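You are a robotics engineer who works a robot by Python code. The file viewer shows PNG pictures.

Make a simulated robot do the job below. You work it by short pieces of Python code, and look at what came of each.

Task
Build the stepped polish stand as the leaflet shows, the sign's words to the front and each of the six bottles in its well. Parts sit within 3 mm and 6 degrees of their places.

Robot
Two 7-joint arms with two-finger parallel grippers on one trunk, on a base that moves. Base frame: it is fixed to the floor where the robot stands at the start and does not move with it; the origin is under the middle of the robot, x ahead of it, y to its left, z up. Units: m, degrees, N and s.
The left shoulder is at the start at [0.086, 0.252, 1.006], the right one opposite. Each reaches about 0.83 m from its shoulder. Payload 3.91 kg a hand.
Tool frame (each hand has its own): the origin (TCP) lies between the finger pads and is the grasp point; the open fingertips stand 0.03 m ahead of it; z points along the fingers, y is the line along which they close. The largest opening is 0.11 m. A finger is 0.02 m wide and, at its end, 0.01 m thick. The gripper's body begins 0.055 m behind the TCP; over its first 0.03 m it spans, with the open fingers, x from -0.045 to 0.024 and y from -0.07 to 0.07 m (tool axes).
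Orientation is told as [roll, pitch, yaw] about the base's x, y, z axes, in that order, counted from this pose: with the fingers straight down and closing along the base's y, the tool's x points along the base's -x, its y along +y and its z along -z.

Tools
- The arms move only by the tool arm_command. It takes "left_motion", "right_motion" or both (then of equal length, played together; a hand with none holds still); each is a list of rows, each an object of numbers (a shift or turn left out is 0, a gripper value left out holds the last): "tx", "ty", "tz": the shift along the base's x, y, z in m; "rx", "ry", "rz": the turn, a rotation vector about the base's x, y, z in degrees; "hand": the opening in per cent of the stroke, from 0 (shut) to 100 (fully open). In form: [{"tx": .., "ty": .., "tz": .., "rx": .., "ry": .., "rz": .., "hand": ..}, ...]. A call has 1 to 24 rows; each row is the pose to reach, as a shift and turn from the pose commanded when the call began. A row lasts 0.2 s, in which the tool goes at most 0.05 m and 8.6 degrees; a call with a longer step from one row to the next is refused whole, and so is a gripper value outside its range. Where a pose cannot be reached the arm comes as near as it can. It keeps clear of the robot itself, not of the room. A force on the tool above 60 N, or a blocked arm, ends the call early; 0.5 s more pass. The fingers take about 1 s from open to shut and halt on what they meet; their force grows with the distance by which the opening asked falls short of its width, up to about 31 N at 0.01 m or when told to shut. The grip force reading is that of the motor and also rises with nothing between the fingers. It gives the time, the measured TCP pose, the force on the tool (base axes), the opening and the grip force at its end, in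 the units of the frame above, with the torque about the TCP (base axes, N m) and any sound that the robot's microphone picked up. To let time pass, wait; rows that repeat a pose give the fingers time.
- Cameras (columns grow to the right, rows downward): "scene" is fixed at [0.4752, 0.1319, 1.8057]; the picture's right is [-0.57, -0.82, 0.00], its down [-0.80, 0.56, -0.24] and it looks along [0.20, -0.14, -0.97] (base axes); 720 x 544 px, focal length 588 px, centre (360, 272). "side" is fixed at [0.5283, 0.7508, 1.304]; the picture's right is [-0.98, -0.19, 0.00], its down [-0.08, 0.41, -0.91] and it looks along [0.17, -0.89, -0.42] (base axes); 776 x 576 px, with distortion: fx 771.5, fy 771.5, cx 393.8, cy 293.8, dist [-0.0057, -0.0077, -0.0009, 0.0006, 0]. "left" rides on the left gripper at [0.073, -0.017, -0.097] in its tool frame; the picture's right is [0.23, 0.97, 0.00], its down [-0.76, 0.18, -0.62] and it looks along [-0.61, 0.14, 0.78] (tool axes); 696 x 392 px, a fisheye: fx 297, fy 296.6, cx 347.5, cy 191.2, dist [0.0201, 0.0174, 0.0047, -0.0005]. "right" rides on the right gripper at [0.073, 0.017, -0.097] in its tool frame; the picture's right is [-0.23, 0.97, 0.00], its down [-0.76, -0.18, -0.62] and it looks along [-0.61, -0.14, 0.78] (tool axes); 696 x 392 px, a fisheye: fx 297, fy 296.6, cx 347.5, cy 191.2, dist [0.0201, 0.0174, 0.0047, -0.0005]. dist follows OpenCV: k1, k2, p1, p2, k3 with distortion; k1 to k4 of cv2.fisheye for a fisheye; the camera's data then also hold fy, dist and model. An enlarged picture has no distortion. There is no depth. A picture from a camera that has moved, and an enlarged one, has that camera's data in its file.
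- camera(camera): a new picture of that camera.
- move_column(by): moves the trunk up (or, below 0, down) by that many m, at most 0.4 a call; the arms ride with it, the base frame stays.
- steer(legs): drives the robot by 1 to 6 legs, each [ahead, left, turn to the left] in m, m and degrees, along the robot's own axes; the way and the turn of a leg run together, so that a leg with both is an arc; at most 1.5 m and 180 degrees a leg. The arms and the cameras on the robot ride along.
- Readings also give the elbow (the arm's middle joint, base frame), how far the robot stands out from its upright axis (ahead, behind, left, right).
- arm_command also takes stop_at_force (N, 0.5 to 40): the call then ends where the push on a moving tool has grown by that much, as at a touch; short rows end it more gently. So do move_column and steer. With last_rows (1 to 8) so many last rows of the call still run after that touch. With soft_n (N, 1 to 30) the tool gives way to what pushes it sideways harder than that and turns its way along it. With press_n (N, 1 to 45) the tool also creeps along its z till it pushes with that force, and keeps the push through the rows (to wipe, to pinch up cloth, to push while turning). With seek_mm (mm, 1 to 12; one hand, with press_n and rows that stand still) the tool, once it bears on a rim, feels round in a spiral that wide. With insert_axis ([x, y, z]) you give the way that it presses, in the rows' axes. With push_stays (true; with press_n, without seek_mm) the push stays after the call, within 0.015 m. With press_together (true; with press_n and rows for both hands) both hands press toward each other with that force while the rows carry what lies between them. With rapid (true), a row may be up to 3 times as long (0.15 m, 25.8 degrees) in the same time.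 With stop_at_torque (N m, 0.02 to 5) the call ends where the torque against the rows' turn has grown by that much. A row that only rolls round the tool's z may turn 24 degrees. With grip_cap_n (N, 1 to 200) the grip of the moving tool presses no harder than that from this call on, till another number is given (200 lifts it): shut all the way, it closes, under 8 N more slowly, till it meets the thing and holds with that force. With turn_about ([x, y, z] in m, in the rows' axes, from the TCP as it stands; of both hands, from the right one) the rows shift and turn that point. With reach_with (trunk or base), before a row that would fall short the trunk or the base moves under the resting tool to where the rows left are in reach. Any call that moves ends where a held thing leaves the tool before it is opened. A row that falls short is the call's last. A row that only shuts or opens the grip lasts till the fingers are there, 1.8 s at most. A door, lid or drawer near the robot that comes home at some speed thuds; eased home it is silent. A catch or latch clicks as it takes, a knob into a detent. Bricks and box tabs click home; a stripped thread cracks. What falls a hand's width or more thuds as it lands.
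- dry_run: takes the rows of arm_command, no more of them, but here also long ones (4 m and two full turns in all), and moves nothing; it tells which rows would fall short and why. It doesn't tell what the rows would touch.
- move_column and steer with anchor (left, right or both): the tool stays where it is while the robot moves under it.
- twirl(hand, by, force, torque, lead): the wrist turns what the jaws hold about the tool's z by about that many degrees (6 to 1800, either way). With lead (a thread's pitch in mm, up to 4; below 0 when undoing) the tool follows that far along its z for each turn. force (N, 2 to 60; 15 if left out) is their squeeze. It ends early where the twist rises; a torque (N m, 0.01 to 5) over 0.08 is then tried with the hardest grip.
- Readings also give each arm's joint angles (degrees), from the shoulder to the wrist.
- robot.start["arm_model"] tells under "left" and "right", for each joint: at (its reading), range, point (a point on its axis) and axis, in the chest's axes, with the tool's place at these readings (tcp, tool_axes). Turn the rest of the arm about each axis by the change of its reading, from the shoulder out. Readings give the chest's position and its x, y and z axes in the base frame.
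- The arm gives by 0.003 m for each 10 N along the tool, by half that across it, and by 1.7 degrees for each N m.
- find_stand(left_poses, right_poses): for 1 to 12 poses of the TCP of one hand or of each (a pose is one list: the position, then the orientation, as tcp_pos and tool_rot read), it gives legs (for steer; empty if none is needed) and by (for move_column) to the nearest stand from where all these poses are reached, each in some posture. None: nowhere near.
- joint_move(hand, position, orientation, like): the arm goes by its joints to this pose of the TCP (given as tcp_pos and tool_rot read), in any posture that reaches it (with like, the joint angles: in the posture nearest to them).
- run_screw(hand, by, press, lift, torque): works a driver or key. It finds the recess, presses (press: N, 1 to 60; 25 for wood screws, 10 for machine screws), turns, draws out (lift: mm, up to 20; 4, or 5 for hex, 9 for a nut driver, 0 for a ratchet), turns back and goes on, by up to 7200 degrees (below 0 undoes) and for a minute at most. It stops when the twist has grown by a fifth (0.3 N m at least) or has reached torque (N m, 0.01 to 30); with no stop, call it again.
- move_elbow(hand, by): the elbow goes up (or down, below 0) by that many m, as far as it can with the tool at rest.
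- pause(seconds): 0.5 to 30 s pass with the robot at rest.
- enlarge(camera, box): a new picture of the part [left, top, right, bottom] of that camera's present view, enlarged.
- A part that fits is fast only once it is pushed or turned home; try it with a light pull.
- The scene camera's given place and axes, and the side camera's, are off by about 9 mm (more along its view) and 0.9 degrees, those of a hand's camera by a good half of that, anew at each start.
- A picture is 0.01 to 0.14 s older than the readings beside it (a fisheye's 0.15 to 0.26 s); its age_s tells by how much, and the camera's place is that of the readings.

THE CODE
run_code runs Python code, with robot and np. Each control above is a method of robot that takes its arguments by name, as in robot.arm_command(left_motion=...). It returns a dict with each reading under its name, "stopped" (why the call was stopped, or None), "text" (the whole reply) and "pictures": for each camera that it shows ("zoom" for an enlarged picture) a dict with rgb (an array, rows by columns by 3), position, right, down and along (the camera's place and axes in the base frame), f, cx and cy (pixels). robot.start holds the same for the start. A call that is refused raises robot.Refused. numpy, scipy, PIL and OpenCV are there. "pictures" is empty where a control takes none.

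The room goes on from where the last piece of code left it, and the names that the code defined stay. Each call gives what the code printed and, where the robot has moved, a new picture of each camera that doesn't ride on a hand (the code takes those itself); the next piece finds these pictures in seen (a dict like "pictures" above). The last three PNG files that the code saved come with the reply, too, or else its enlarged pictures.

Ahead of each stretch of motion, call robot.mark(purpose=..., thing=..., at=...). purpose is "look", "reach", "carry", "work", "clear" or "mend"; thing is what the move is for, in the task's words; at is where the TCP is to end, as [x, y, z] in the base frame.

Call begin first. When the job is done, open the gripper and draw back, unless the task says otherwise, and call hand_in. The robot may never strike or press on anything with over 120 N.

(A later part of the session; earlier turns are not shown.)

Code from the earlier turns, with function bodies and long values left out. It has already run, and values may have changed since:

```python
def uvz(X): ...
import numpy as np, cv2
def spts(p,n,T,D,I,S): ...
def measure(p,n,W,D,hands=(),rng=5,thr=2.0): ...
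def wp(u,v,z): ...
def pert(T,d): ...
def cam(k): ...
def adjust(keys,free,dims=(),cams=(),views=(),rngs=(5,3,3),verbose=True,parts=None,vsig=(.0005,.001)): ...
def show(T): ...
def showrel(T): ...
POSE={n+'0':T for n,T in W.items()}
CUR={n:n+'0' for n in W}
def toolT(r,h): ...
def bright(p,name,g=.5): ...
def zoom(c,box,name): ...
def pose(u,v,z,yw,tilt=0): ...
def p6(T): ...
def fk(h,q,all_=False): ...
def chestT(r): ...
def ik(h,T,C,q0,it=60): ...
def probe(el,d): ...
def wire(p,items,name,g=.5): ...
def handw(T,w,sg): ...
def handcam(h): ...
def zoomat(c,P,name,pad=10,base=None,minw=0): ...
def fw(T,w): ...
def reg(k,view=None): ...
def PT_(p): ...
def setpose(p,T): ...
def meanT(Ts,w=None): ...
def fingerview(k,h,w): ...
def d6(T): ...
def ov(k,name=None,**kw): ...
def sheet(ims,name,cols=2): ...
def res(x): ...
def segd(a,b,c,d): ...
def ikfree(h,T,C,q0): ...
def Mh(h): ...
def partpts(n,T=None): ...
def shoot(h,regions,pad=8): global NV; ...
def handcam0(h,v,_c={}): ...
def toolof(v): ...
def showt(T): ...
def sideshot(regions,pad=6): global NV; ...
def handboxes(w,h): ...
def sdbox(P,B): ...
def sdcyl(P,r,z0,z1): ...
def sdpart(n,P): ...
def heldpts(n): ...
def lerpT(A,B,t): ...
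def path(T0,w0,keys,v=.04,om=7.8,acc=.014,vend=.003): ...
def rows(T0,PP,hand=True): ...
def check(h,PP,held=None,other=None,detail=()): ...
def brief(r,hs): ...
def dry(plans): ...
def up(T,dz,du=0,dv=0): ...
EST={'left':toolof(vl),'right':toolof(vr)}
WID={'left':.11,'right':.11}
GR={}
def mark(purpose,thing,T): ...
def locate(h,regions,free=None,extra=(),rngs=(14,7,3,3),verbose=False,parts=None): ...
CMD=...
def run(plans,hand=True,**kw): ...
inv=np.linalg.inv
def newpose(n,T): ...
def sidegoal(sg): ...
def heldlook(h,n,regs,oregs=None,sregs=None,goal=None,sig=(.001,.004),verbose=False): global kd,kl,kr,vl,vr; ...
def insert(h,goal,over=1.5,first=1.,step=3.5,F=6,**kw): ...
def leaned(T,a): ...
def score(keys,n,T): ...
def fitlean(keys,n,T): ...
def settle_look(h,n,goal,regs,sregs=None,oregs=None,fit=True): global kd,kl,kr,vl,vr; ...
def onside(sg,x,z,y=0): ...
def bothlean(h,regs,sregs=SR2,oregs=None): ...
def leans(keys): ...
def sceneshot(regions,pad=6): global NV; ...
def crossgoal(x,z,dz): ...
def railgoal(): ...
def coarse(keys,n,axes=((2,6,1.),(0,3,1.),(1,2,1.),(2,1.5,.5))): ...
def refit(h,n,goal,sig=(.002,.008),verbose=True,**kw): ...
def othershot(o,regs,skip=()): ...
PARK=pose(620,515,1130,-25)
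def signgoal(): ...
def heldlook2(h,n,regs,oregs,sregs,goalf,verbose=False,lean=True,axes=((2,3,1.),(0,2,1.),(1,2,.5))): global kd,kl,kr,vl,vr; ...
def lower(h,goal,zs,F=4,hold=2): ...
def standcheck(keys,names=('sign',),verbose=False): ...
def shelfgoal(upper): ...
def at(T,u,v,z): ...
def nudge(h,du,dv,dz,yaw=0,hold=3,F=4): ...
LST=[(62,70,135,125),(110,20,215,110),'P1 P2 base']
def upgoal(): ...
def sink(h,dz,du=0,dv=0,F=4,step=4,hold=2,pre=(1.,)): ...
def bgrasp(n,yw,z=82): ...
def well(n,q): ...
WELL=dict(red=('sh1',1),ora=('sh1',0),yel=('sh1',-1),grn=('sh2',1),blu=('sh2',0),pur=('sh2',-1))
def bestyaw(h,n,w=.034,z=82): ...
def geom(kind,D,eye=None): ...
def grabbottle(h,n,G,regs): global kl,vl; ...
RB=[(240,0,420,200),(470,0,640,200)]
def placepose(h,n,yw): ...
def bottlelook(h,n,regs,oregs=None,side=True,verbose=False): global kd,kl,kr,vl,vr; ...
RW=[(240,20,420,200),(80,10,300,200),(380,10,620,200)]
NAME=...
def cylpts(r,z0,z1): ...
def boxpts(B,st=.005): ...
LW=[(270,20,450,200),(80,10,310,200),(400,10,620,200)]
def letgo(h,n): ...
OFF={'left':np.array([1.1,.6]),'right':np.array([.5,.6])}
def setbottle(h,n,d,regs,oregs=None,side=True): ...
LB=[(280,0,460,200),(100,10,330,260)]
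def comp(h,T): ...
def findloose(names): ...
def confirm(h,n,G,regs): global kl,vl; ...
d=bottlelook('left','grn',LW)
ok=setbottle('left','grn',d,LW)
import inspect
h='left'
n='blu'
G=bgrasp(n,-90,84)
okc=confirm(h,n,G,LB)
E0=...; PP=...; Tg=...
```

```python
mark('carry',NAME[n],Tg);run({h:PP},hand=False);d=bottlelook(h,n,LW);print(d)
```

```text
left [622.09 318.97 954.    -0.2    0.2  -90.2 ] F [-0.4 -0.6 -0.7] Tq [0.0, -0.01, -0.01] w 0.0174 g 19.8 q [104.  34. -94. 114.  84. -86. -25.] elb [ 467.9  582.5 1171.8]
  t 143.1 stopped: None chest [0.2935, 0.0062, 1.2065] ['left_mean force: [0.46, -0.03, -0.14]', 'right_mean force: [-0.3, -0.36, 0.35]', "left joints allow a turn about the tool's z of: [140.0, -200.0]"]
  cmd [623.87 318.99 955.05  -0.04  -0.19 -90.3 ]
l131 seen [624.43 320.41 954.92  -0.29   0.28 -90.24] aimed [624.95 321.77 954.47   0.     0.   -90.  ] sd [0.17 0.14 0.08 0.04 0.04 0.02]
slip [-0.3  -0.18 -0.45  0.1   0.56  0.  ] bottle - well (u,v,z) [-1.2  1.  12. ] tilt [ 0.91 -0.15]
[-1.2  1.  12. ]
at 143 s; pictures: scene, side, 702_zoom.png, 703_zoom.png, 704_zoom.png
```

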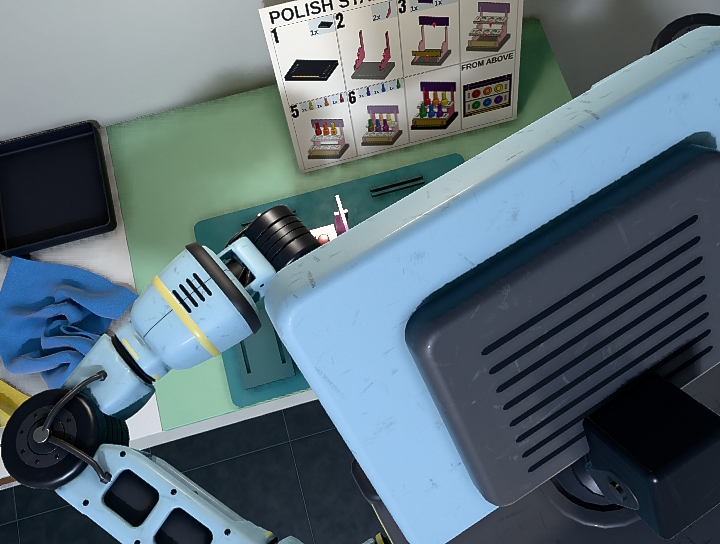

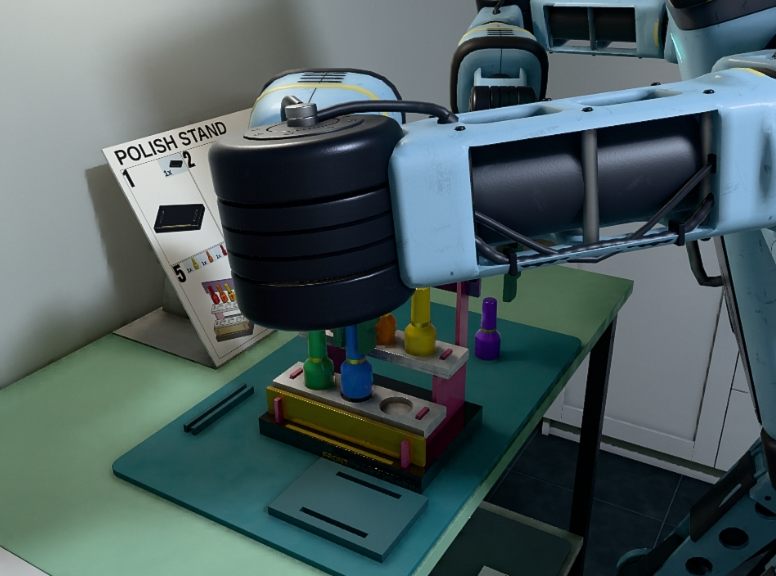

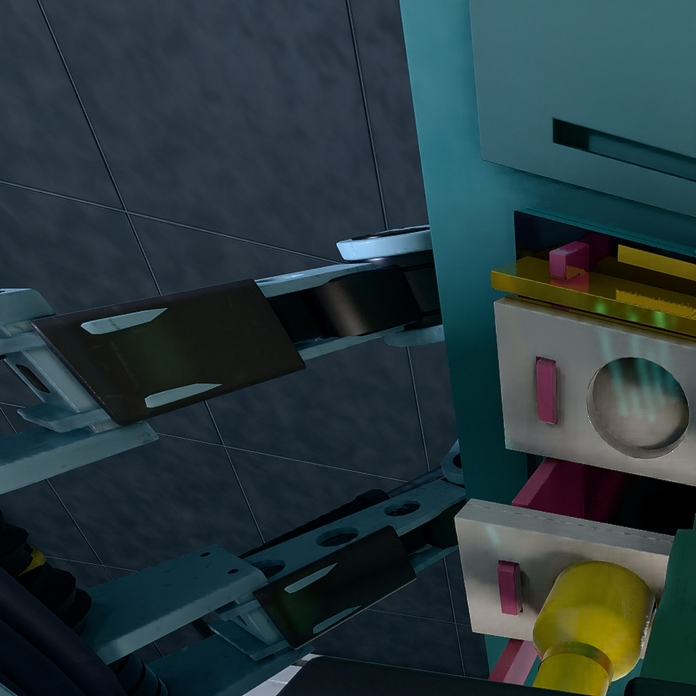

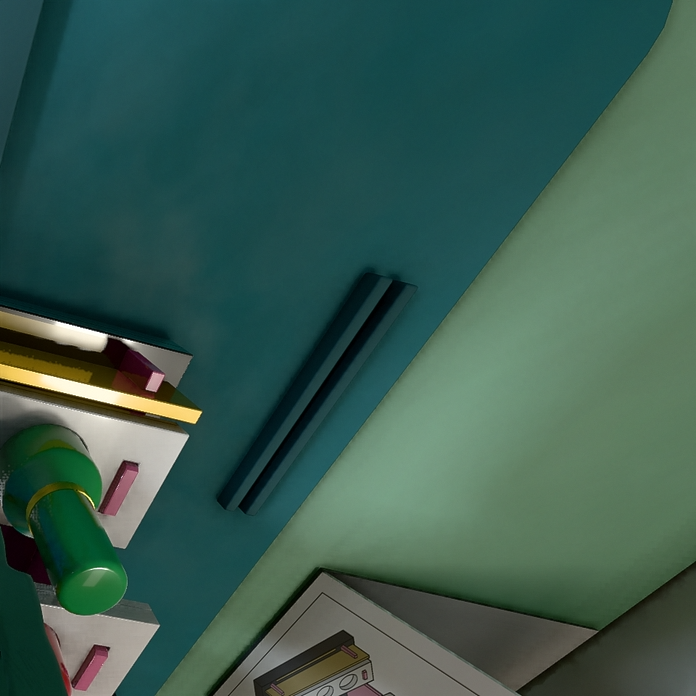

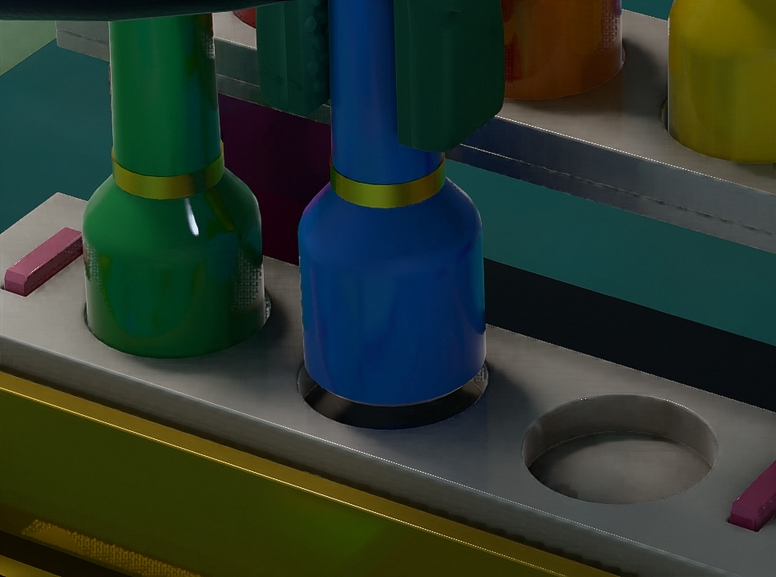

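```python
ok=setbottle('left','blu',d,LW);print(ok)
```

```text
correction [ 0.85 -0.44]
  left [624.91 318.5  943.9   -0.2    0.2  -90.3 ] F [ 0.8 -0.6 -0.3] Tq [-0.01, 0.02, 0.04] w 0.0174 g 19.9 q [103.  34. -94. 113.  82. -85. -26.] elb [ 466.8  585.6 1164.2]
  t 144.7 stopped: None chest [0.2935, 0.0063, 1.2065] ["left joints allow a turn about the tool's z of: [140.0, -200.0]"]
  cmd [624.72 318.55 943.15  -0.04  -0.19 -90.3 ]
l133 seen [625.23 319.69 943.9   -0.28   0.33 -90.27] aimed [625.28 319.95 943.02  -0.29   0.3  -90.24] sd [0.2  0.13 0.08 0.04 0.05 0.02]
slip [-0.02  0.18  0.22  0.06  0.13  0.01] bottle - well (u,v,z) [-0.4  0.5  1.2] tilt [ 1.08 -0.21]
  left [623.98 319.01 943.9   -0.2    0.2  -90.2 ] F [ 0.3  0.  -0.6] Tq [0.02, -0.01, -0.01] w 0.0288 g 0.1 q [103.  34. -94. 113.  82. -85. -26.] elb [ 468.7  584.2 1166.8]
  t 145.7 stopped: None chest [0.2934, 0.0063, 1.2065] ['left_mean force: [0.03, -0.17, -0.12]', 'right_mean force: [-0.15, 0.02, 0.26]', "left joints allow a turn about the tool's z of: [140.0, -200.0]"]
  cmd [624.72 318.55 943.15  -0.04  -0.19 -90.3 ]
True
at 146 s; pictures: scene, side, 710_zoom.png, 711_zoom.png, 712_zoom.png
```

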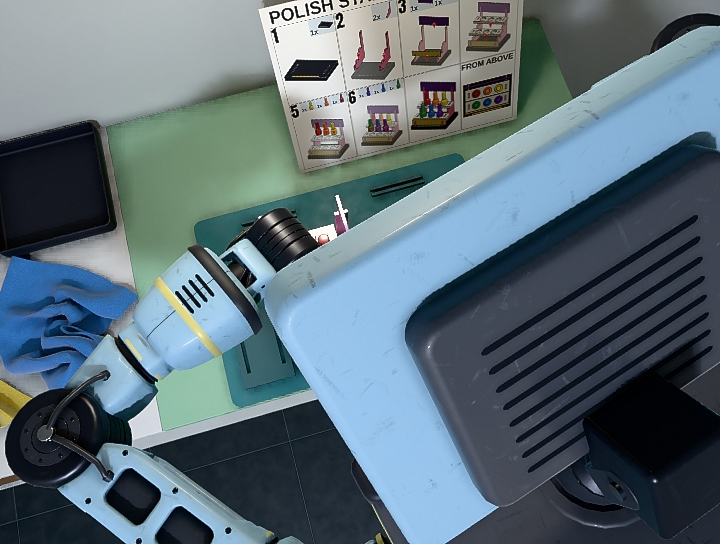

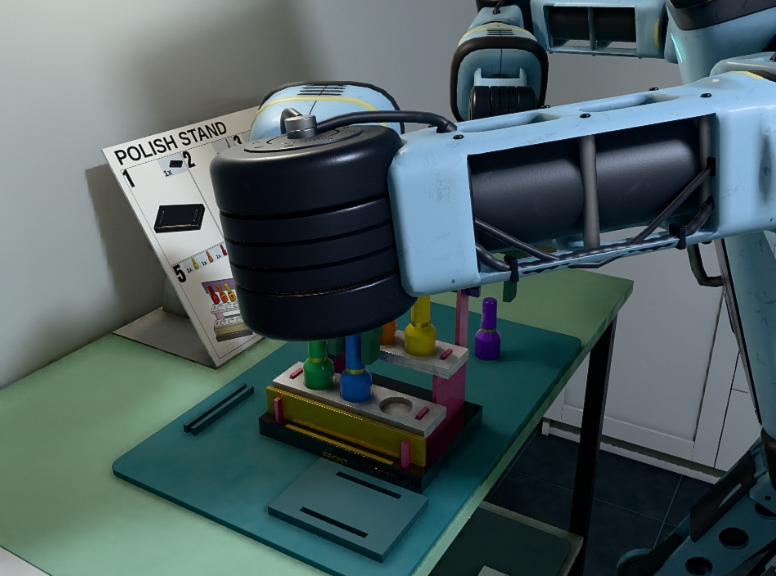

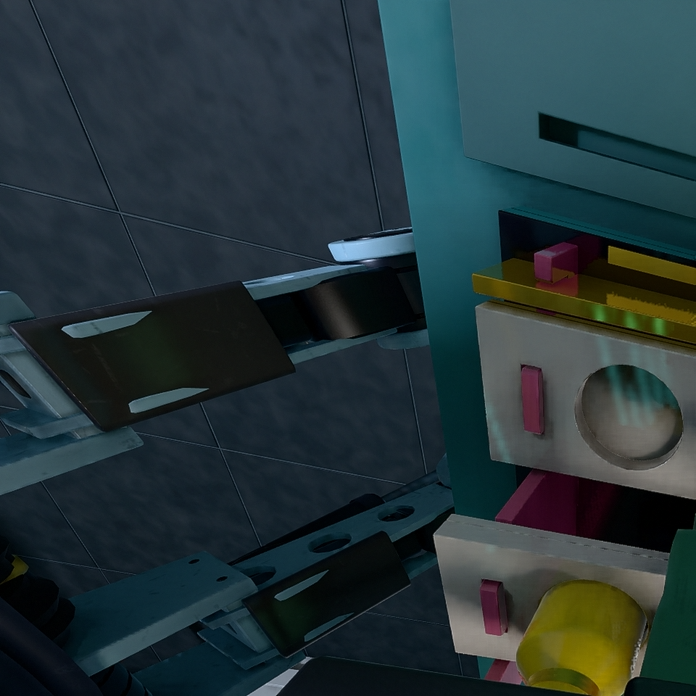

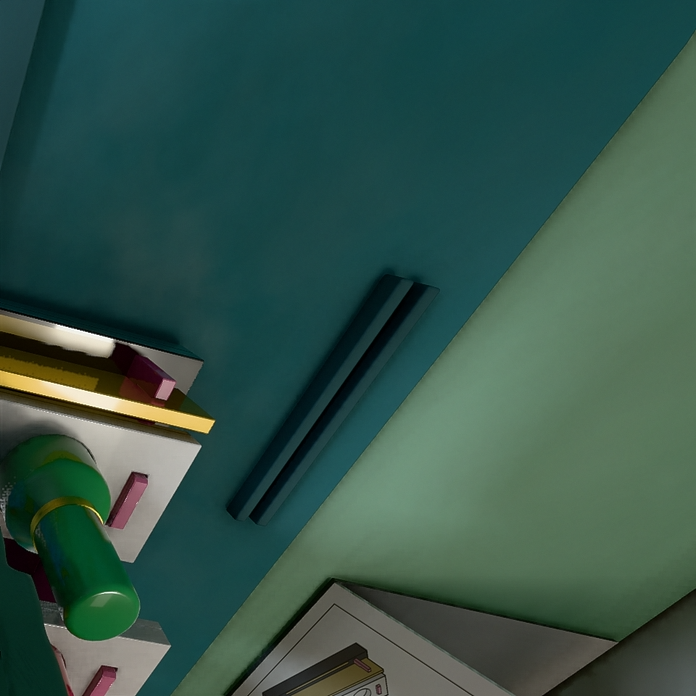

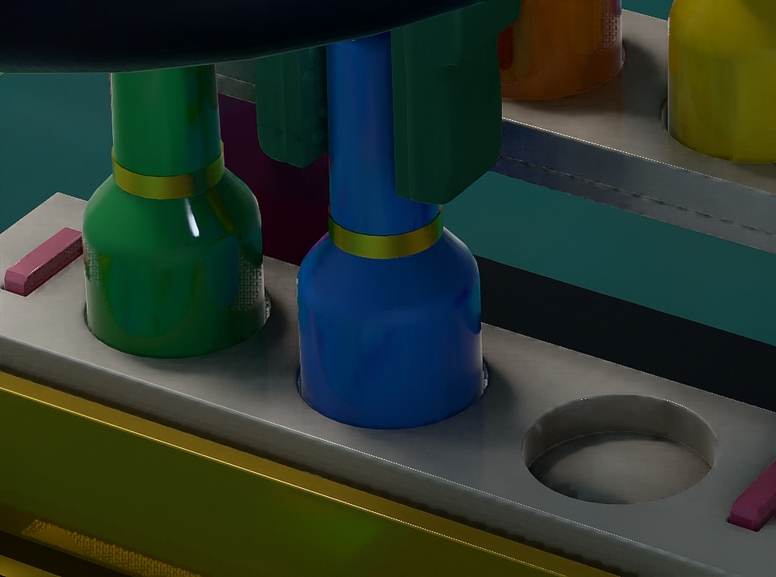

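```python
GP_=bgrasp('pur',-90,84)
okc=confirm('right','pur',GP_,RB);print(okc,WID)
E0=EST['left']
PL=path(E0,.029,[(up(E0,50,0,3),None,.02),(lerpT(up(E0,60,0,10),PARK,.3),.034,.04),(PARK,.06,0)],v=.036,vend=.003)
print(len(PL),[tuple(int(x) for x in np.round(uvz(T[:3,3]))) for T,w in PL])
check('left',PL);dry({'left':PL})
# trial purple carry
GRs=GR['right'].copy() if GR.get('right') is not None else None
GR['right']=inv(GP_)@POSE[CUR['pur']]
Tg=placepose('right','pur',-90);Ta=comp('right',Tg);print(uvz(Tg[:3,3]),uvz(Ta[:3,3]))
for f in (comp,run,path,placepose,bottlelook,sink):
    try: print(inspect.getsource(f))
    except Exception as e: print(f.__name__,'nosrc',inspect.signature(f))
```

```text
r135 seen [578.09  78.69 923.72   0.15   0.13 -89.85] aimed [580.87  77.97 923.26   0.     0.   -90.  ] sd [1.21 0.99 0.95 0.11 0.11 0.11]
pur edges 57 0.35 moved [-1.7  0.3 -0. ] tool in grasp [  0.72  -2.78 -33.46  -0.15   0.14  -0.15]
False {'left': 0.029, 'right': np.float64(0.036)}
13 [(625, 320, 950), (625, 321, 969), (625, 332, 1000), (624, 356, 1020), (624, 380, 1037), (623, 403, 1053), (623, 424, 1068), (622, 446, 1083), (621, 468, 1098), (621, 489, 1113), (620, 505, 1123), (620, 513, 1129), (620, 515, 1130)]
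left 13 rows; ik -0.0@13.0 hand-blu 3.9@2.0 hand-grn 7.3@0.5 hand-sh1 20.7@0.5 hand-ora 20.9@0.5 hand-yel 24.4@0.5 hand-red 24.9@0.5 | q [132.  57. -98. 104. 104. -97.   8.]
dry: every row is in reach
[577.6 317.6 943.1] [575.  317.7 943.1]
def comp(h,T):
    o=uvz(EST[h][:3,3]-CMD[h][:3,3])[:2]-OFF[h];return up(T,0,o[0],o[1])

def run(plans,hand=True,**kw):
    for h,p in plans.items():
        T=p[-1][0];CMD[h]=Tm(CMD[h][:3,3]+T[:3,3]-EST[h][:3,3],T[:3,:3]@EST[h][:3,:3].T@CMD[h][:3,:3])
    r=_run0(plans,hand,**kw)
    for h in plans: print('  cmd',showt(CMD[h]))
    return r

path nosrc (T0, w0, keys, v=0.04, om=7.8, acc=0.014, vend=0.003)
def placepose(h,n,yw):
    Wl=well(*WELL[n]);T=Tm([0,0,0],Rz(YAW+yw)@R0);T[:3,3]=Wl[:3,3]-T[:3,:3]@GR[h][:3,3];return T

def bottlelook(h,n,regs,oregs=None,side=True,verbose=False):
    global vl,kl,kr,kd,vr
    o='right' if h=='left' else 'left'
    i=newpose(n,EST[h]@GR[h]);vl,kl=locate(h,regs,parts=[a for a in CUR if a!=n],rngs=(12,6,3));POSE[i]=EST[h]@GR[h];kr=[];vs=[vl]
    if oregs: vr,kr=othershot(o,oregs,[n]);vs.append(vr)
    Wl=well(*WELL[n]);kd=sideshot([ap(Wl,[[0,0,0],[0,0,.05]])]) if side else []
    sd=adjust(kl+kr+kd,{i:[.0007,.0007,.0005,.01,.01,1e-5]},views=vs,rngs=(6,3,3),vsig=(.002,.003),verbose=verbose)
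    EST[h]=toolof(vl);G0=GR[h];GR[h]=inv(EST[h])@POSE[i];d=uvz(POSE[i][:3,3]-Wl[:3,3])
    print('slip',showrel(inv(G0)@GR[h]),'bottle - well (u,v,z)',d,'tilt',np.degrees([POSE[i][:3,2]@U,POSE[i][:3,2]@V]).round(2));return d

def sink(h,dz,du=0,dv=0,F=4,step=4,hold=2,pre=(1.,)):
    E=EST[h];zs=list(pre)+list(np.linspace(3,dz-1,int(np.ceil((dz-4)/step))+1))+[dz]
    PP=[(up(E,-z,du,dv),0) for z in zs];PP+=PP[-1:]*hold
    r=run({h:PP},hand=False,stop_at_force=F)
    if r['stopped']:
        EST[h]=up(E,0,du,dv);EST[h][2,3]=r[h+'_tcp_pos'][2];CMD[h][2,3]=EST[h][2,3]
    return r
at 146 s; pictures: scene, side, 716_zoom.png, 718_zoom.png
```

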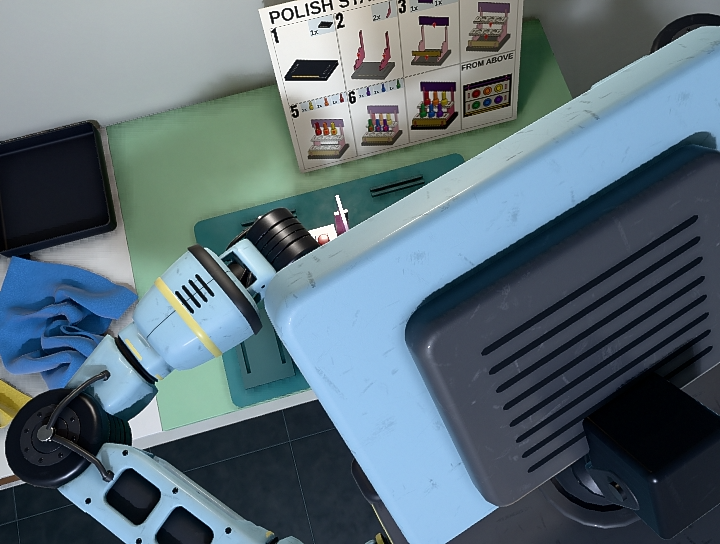

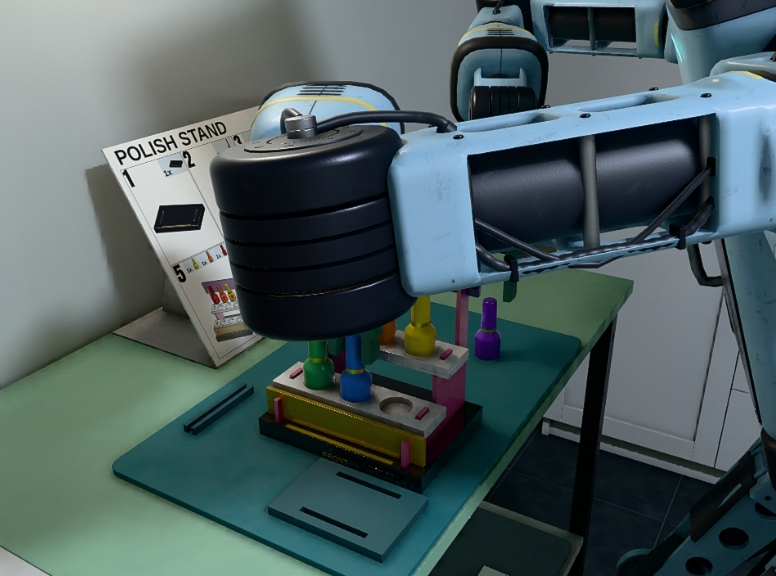

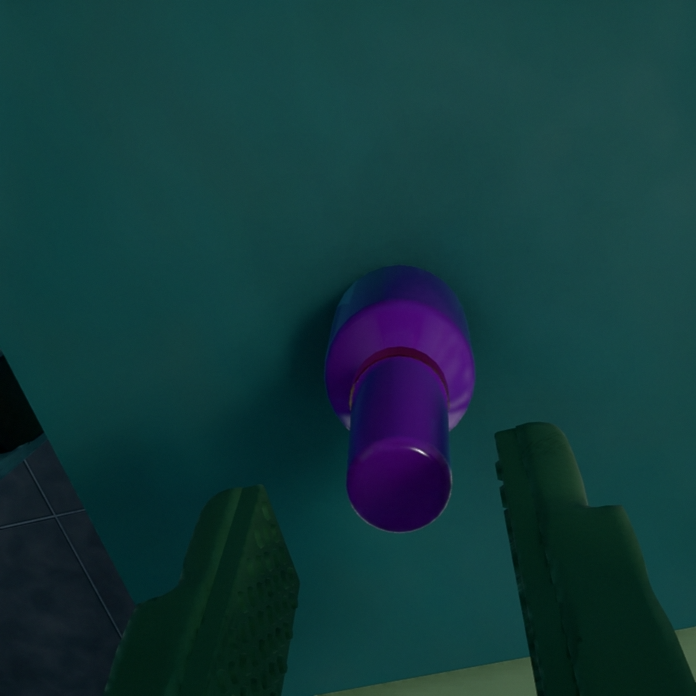

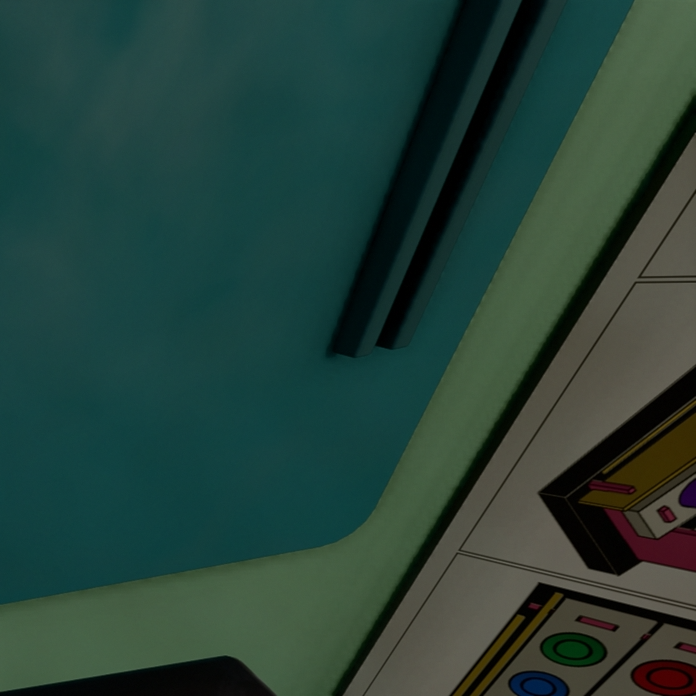

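```python
vl,kl=locate('right',RB)
print(showrel(inv(GP_)@EST['right']), 'resid',uvz(EST['right'][:3,3]-CMD['right'][:3,3])[:2]-OFF['right'],OFF)
Es=EST['right'].copy()
E0=GP_
Ta=Tg
PPt=path(E0,0,[(up(E0,100),None,.05),(at(Tg,579,150,1138),None,.06),(at(Tg,577,332,1138),None,.04),(up(Tg,60,-2,12),None,.02),(up(Tg,12),None,0)],v=.04,acc=.013,vend=.002);PPt+=PPt[-1:]*2
print(len(PPt),[tuple(int(x) for x in np.round(uvz(T[:3,3]))) for T,w in PPt])
EST['right']=GP_;W0=WID['right'];WID['right']=.0175
EL=EST['left'].copy()
try:
    check('right',[(T,.0175) for T,w in PPt],'pur',other=[(PARK,.06)]*len(PPt))
finally:
    EST['right']=Es;WID['right']=W0;EST['left']=EL
dry({'right':PPt})
```

```text
r136 seen [579.73  78.44 923.73   0.17   0.13 -89.84] aimed [578.09  78.69 923.72   0.15   0.13 -89.85] sd [0.31 0.33 0.71 0.1  0.1  0.11]
[  0.47  -1.13 -33.47  -0.17   0.13  -0.16] resid [-0.9 -0.2] {'left': array([1.1, 0.6]), 'right': array([0.5, 0.6])}
21 [(581, 78, 896), (581, 78, 915), (581, 78, 947), (581, 83, 986), (580, 95, 1024), (580, 112, 1060), (580, 130, 1095), (579, 157, 1123), (578, 194, 1137), (578, 233, 1138), (578, 273, 1138), (577, 312, 1135), (577, 331, 1103), (576, 331, 1063), (576, 330, 1024), (576, 326, 991), (577, 321, 969), (578, 318, 957), (578, 318, 955), (578, 318, 955), (578, 318, 955)]
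right 21 rows; ik -0.0@21.0 held-mat 2.2@0.5 held-sh2 4.4@21.0 hand-blu 7.7@19.0 held-sh1 10.9@21.0 held-P1 11.2@21.0 held-rail 14.2@21.0 held-blu 14.5@21.0 held-yel 17.1@19.0 hand-sh1 23.7@21.0 hand-ora 25.3@19.0 hand-yel 27.3@21.0 hand-other 29.7@13.0 hand-P1 32.6@21.0 | q [ 111.   -8. -101.   87.  -88.   79.   20.]
dry: right hand would fall short: row 12, 13, 14, 15, 16, 17, 18, 19, 20, 21 (row 12: the arm would meet the other arm; short by 0.041 m and 0.0 degrees; the last pose is in reach with the trunk moved by -0.2 m; with reach_with the robot looks for a place from which the rows are in reach)
at 146 s; pictures: scene, side, 722_zoom.png, 724_zoom.png
```

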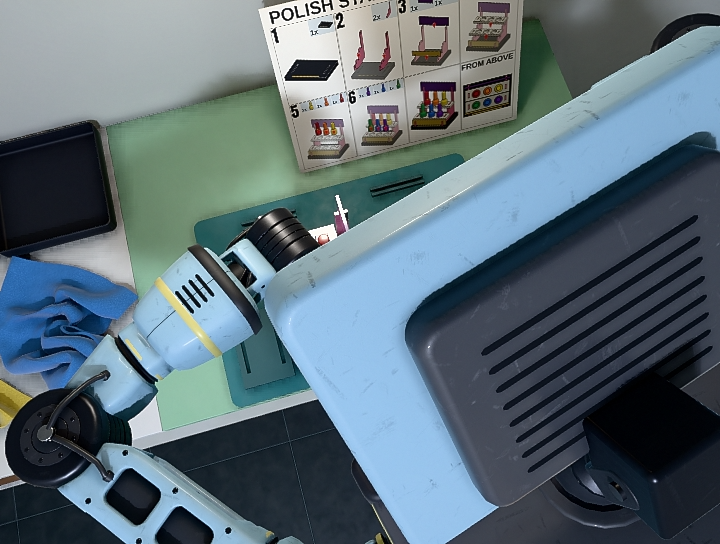

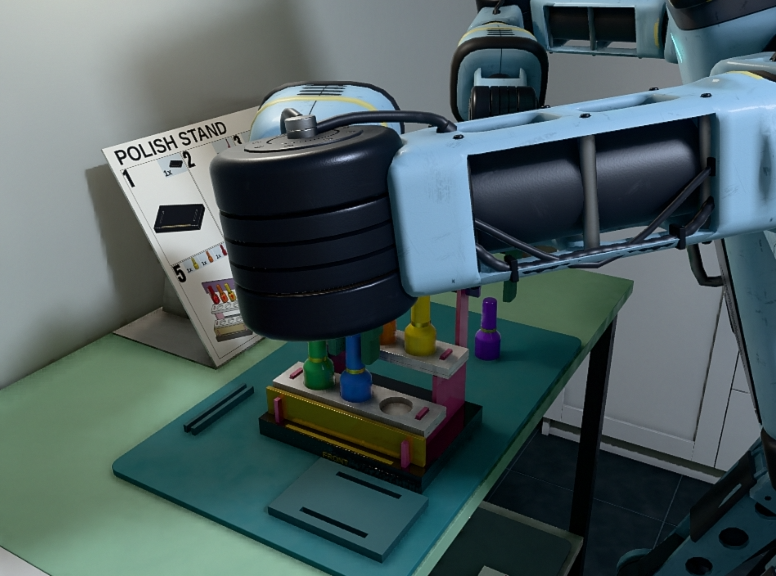

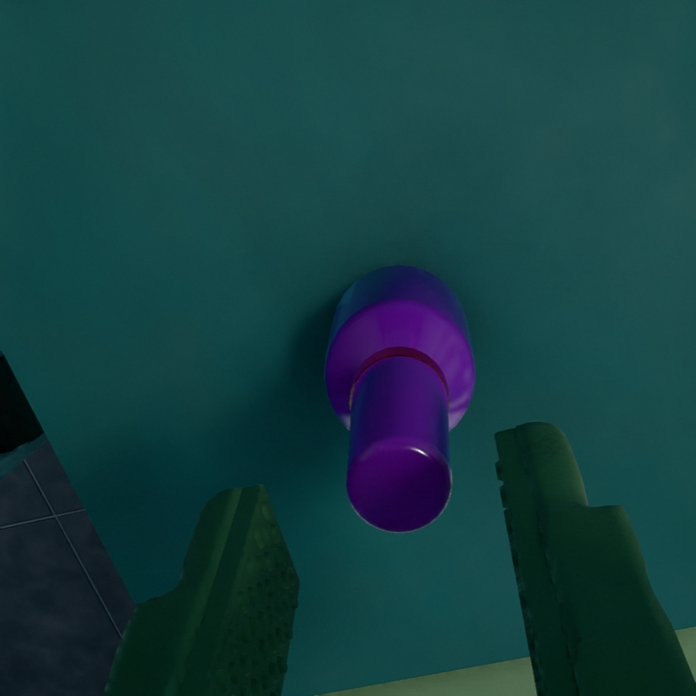

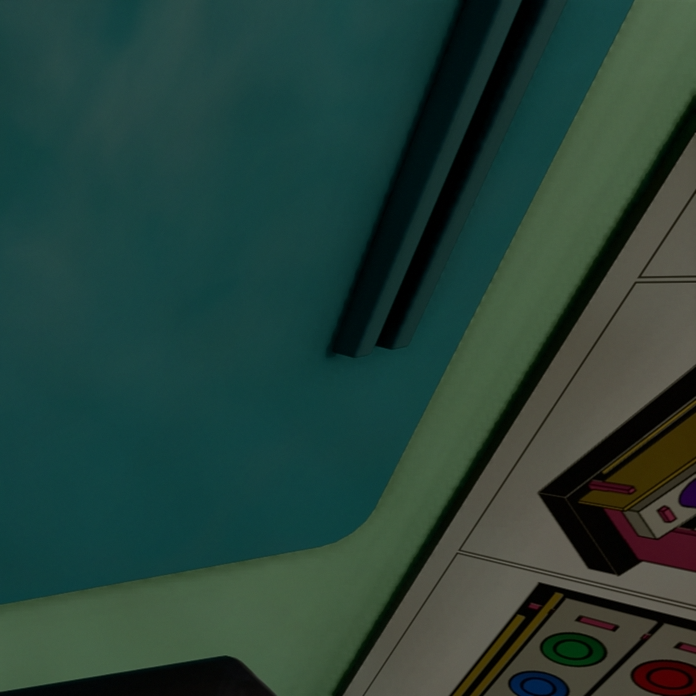

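```python
PARK2=pose(625,565,1110,-30)
E0=EST['left']
PL=path(E0,.029,[(up(E0,52,0,3),None,.02),(lerpT(up(E0,62,0,10),PARK2,.25),.034,.04),(PARK2,.06,0)],v=.038,vend=.003)
print(len(PL),[tuple(int(x) for x in np.round(uvz(T[:3,3])))+(round(w*1e3),) for T,w in PL])
check('left',PL);dry({'left':PL})
dry({'left':PL+PL[-1:]*(len(PPt)-len(PL)+3),'right':[(EST['right'],0)]*3+PPt})
```

```text
13 [(625, 320, 950, 29), (625, 321, 968, 29), (625, 330, 998, 30), (625, 360, 1016, 32), (625, 391, 1032, 35), (625, 420, 1046, 39), (625, 449, 1059, 43), (625, 477, 1071, 47), (625, 506, 1084, 51), (625, 533, 1096, 55), (625, 552, 1104, 58), (625, 563, 1109, 60), (625, 565, 1110, 60)]
left 13 rows; ik -0.0@13.0 hand-blu 4.0@2.0 hand-grn 7.3@0.5 hand-sh1 20.6@0.5 hand-ora 20.8@0.5 hand-yel 24.2@0.5 hand-red 24.8@0.5 | q [129.  60. -98.  99. 101. -97.  -6.]
dry: every row is in reach
dry: every row is in reach
at 146 s; pictures: scene, side
```

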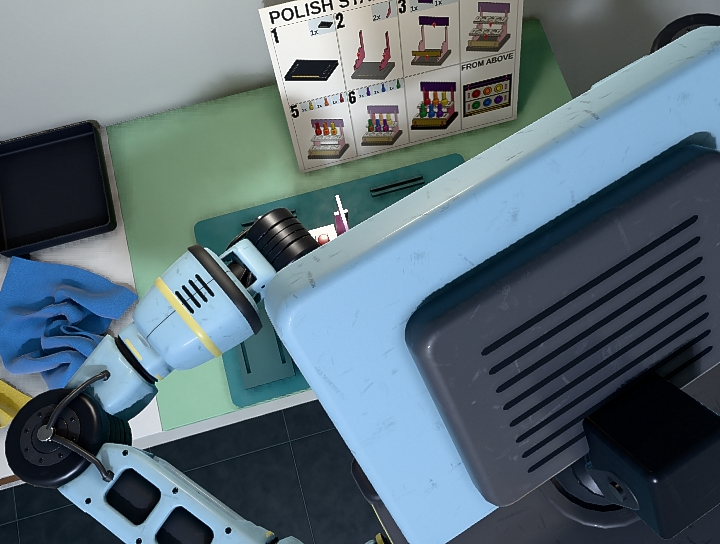

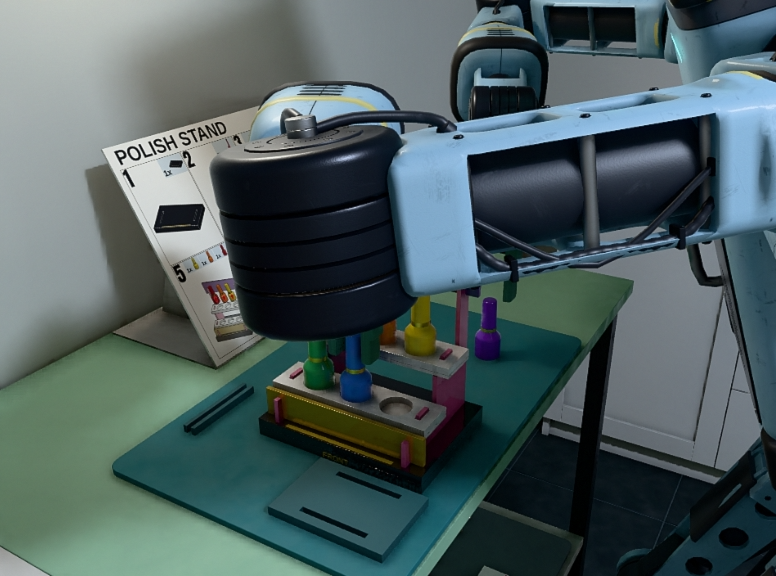

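```python
E0=EST['left']
PL=path(E0,.029,[(up(E0,52,0,3),None,.02),(lerpT(up(E0,62,0,10),PARK2,.25),.034,.04),(PARK2,.1,0)],v=.038,vend=.003)
check('left',PL)
mark('clear',NAME['blu'],PARK2);run({'left':PL})
h='right';n='pur'
vl,kl=locate(h,RB);print(showrel(inv(GP_)@EST[h]))
resid=uvz(EST[h][:3,3]-CMD[h][:3,3])[:2]-OFF[h];print('resid',resid)
if np.abs((inv(GP_)@EST[h])[:2,3]).max()<.004:
    EST[h]=up(EST[h],0,*(-.4*resid));mark('reach',NAME[n],GP_);grabbottle(h,n,GP_,RB)
```

```text
left 13 rows; ik -0.0@13.0 hand-blu 4.0@2.0 hand-grn 7.3@0.5 hand-sh1 20.6@0.5 hand-ora 20.8@0.5 hand-yel 24.2@0.5 hand-red 24.8@0.5 | q [129.  60. -98.  99. 101. -97.  -6.]
  left [ 624.2   564.03 1110.7     0.4    -0.5   -30.  ] F [-1.  -0.6  0. ] Tq [0.01, -0.01, -0.02] w 0.1 g 0.1 q [ 118.   60.  -84.  100.   96. -102.   -4.] elb [ 341.   666.4 1229.6]
  t 148.6 stopped: None chest [0.2936, 0.0064, 1.2061] ["left joints allow a turn about the tool's z of: [160.0, -170.0]"]
  cmd [ 624.43  563.9  1109.25    0.27   -0.53  -30.02]
r137 seen [579.8   78.41 923.72   0.17   0.14 -89.84] aimed [579.73  78.44 923.73   0.17   0.13 -89.84] sd [0.32 0.33 0.71 0.1  0.1  0.11]
[  0.44  -1.07 -33.46  -0.17   0.14  -0.16]
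resid [-0.9 -0.2]
  right [577.64  75.86 890.5    0.1    0.1  -89.9 ] F [ 0.6 -0.3 -0.2] Tq [-0.02, -0.01, 0.01] w 0.0177 g 21.2 q [ 106.   31. -111.  129. -107.   75.   26.] elb [ 682.5 -201.3 1170.9]
  t 150.1 stopped: None chest [0.2936, 0.0063, 1.2062] ["right joints allow a turn about the tool's z of: [150.0, -200.0]"]
  cmd [580.86  77.51 889.95  -0.13  -0.38 -90.33]
r138 seen [580.61  76.79 889.9    0.07   0.13 -89.86] aimed [580.87  77.97 890.26   0.     0.   -90.  ] sd [0.64 0.6  0.81 0.11 0.11 0.11]
bottle in tool [ 0.91 -0.24 83.62] axis [ 0.29 -0.07] moved [-0.41  0.06  0.01 -0.2  -0.08  0.  ]
at 150 s; pictures: scene, side, 734_zoom.png, 737_zoom.png, 739_zoom.png
```

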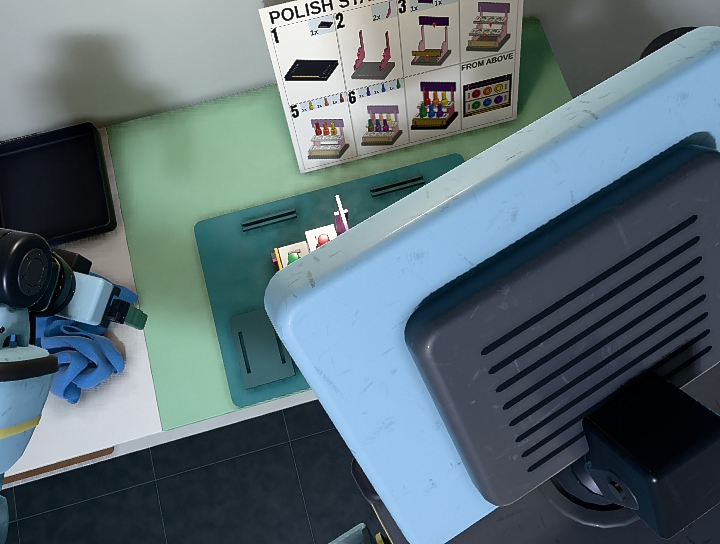

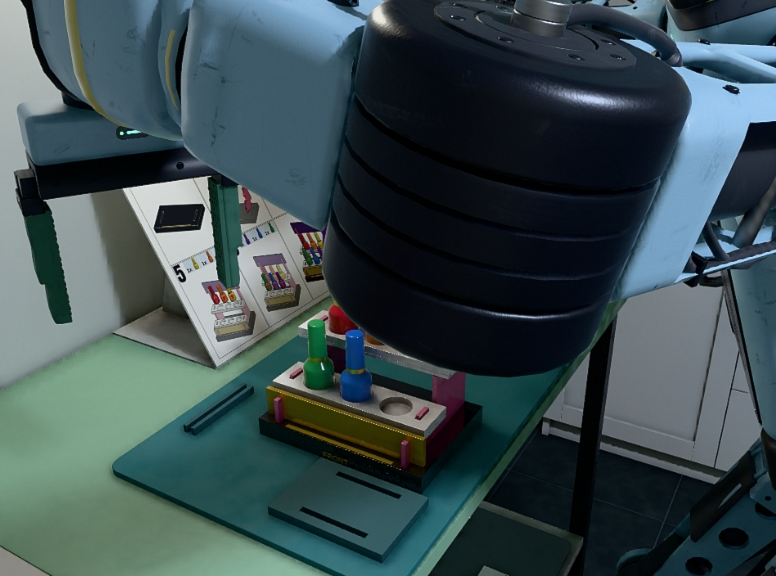

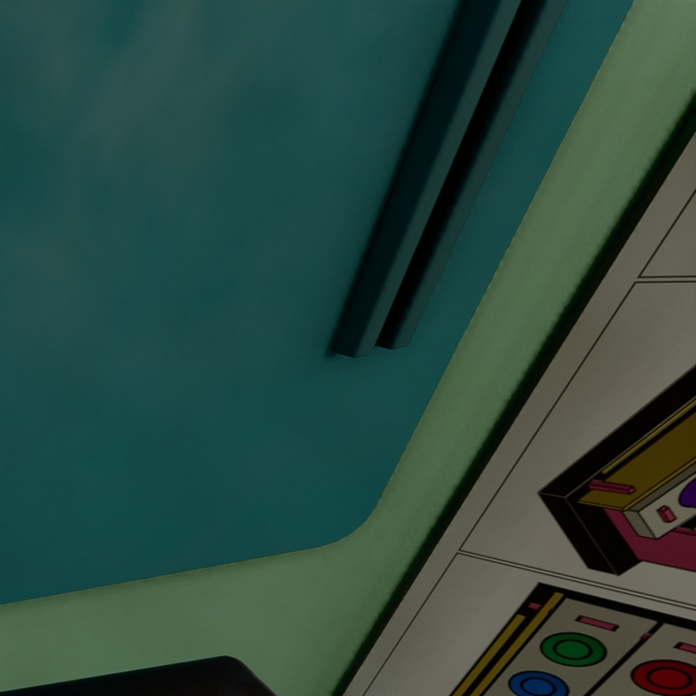

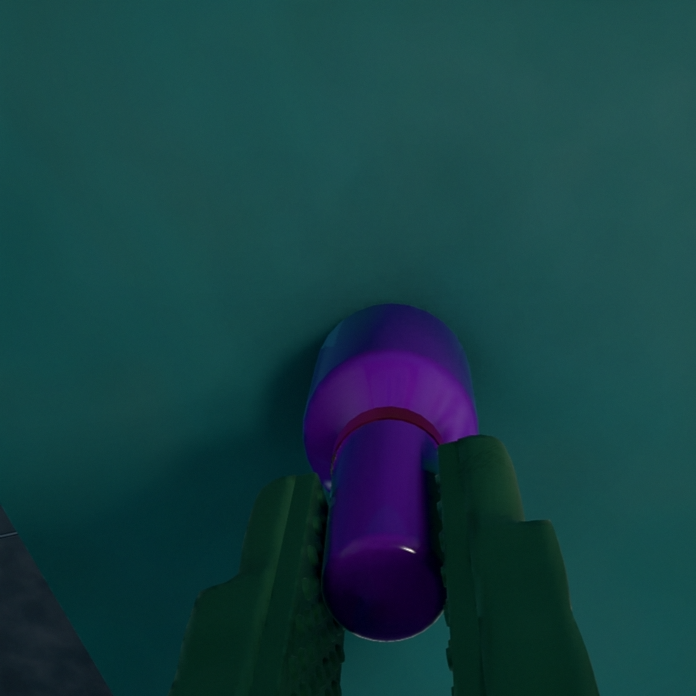

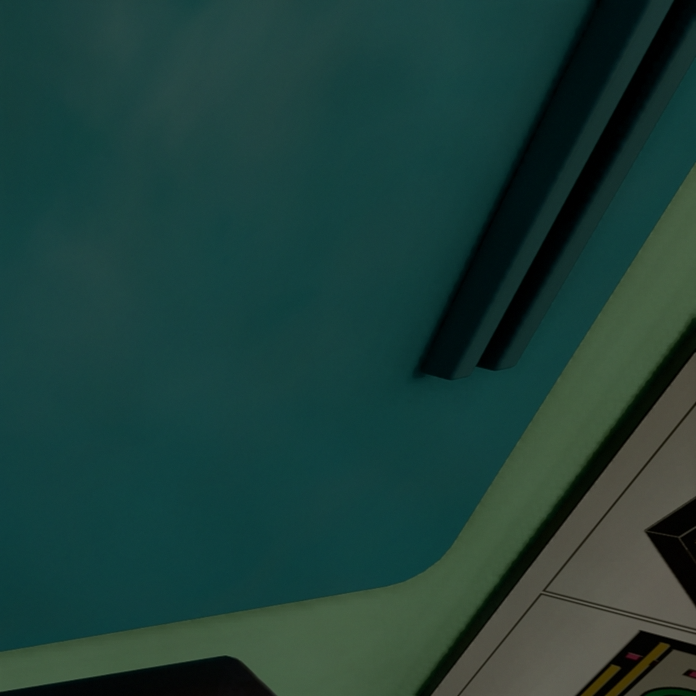

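```python
E0=EST[h];Tg=placepose(h,n,-90);Ta=comp(h,Tg);print(uvz(Tg[:3,3]),uvz(Ta[:3,3]),RW,LST)
PP=path(E0,0,[(up(E0,100),None,.05),(at(Tg,579,150,1138),None,.06),(at(Tg,576,334,1138),None,.04),(up(Ta,60,-2,12),None,.02),(up(Ta,13),None,0)],v=.038,acc=.012,vend=.002);PP+=PP[-1:]*2
print(len(PP),[tuple(int(x) for x in np.round(uvz(T[:3,3]))) for T,w in PP])
check(h,PP,n,detail=['held-sign','hand-sign','held-yel','hand-blu']);dry({h:PP})
```

```text
[577.8 316.7 942.7] [577.  315.4 942.7] [(240, 20, 420, 200), (80, 10, 300, 200), (380, 10, 620, 200)] [(62, 70, 135, 125), (110, 20, 215, 110), 'P1 P2 base']
22 [(581, 77, 896), (581, 77, 914), (581, 77, 943), (580, 81, 980), (580, 91, 1016), (580, 106, 1050), (580, 123, 1083), (579, 145, 1114), (579, 176, 1133), (578, 213, 1138), (577, 250, 1138), (577, 288, 1138), (576, 323, 1128), (576, 332, 1094), (575, 330, 1056), (575, 328, 1019), (576, 324, 989), (576, 319, 969), (577, 316, 958), (577, 315, 956), (577, 315, 956), (577, 315, 956)]
right 22 rows; ik -0.0@22.0 held-mat 2.2@0.5 held-sh2 5.3@20.0 held-sh1 9.7@20.0 held-P1 10.5@20.0 held-blu 15.3@20.0 held-rail 15.7@20.0 held-yel 16.0@22.0 hand-blu 16.2@22.0 hand-yel 22.3@20.0 hand-sh1 22.6@20.0 hand-ora 27.8@22.0 hand-P1 32.9@20.0 | q [ 111.   -8. -101.   88.  -88.   79.   20.]
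hand-sign [52, 52, 52, 52, 52, 55, 61, 72, 83, 97, 110, 113, 106, 103, 100, 100, 97, 97, 92, 92, 92, 92, 95, 102, 106, 114, 106, 100, 91, 87, 85, 76, 63, 53, 46, 40, 38, 37, 37, 36, 36, 36, 36, 36]
hand-blu [138, 139, 143, 146, 153, 161, 171, 182, 192, 204, 211, 209, 209, 210, 211, 212, 208, 206, 197, 191, 183, 177, 173, 171, 165, 160, 143, 126, 107, 89, 71, 54, 40, 28, 22, 20, 20, 17, 17, 16, 16, 16, 16, 16]
held-sign [160, 159, 155, 151, 147, 143, 139, 135, 127, 121, 113, 105, 97, 89, 78, 69, 57, 48, 39, 38, 38, 38, 43, 54, 65, 79, 79, 83, 82, 81, 80, 79, 77, 78, 79, 76, 75, 74, 74, 74, 74, 74, 74, 74]
held-yel [164, 164, 164, 162, 159, 158, 156, 154, 148, 143, 136, 131, 125, 119, 112, 108, 99, 94, 85, 79, 74, 74, 74, 74, 70, 71, 59, 49, 40, 38, 33, 29, 27, 24, 22, 19, 18, 16, 16, 16, 16, 16, 16, 16]
dry: every row is in reach
at 150 s; pictures: scene, side
```

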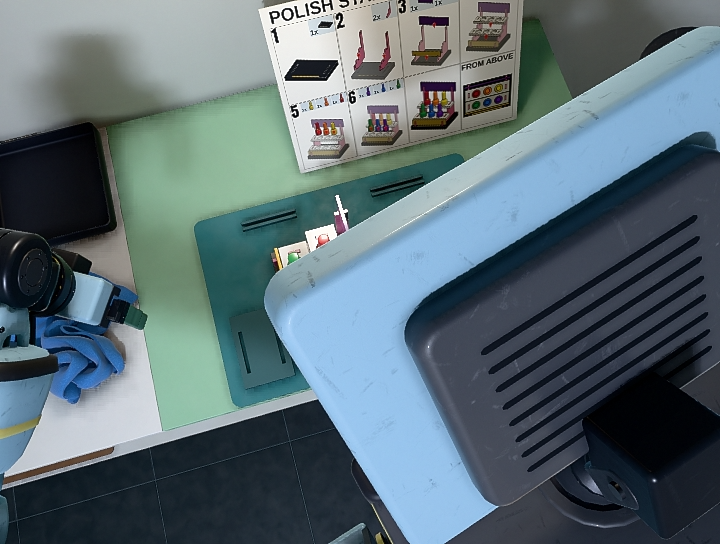

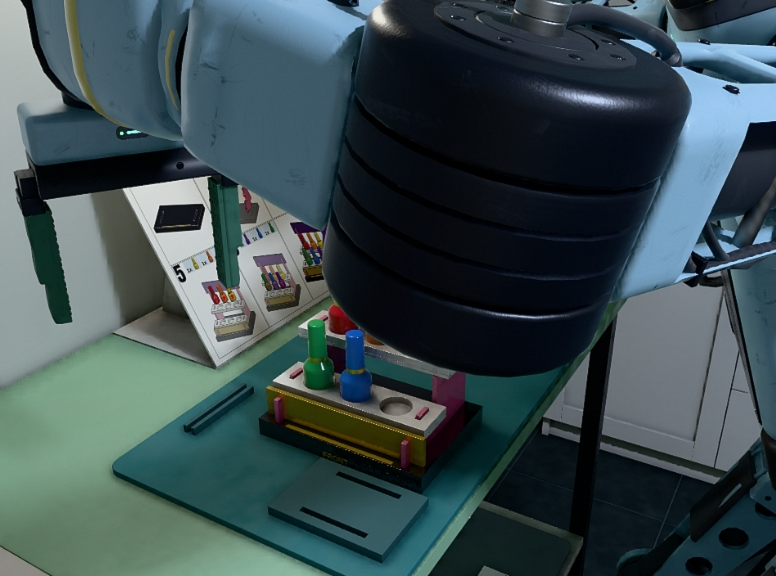

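```python
mark('carry',NAME[n],Tg);r=run({h:PP},hand=False)
if not r['stopped']:
    d=bottlelook(h,n,RW);print(d)
```

```text
right [575.98 315.42 954.5   -0.1   -0.1  -90.2 ] F [-0.3 -0.6 -1.2] Tq [-0.02, -0.01, -0.01] w 0.0177 g 18.5 q [ 114.   -9. -104.   88.  -85.   76.   20.] elb [ 650.2   23.4 1217.5]
  t 154.6 stopped: None chest [0.2936, 0.0064, 1.2063] ['left_mean force: [0.0, 0.18, 0.17]', 'right_mean force: [0.11, -0.16, -0.94]', "right joints allow a turn about the tool's z of: [150.0, -190.0]"]
  cmd [577.3  316.16 955.78  -0.19  -0.52 -90.47]
r139 seen [577.42 315.82 954.89  -0.12  -0.12 -90.24] aimed [577.05 315.43 955.73   0.     0.   -90.  ] sd [0.18 0.13 0.08 0.04 0.04 0.03]
slip [-0.01  0.05 -0.04  0.01  0.05  0.01] bottle - well (u,v,z) [-0.6 -1.  12.2] tilt [0.13 0.42]
[-0.6 -1.  12.2]
at 155 s; pictures: scene, side, 747_zoom.png, 748_zoom.png, 749_zoom.png
```

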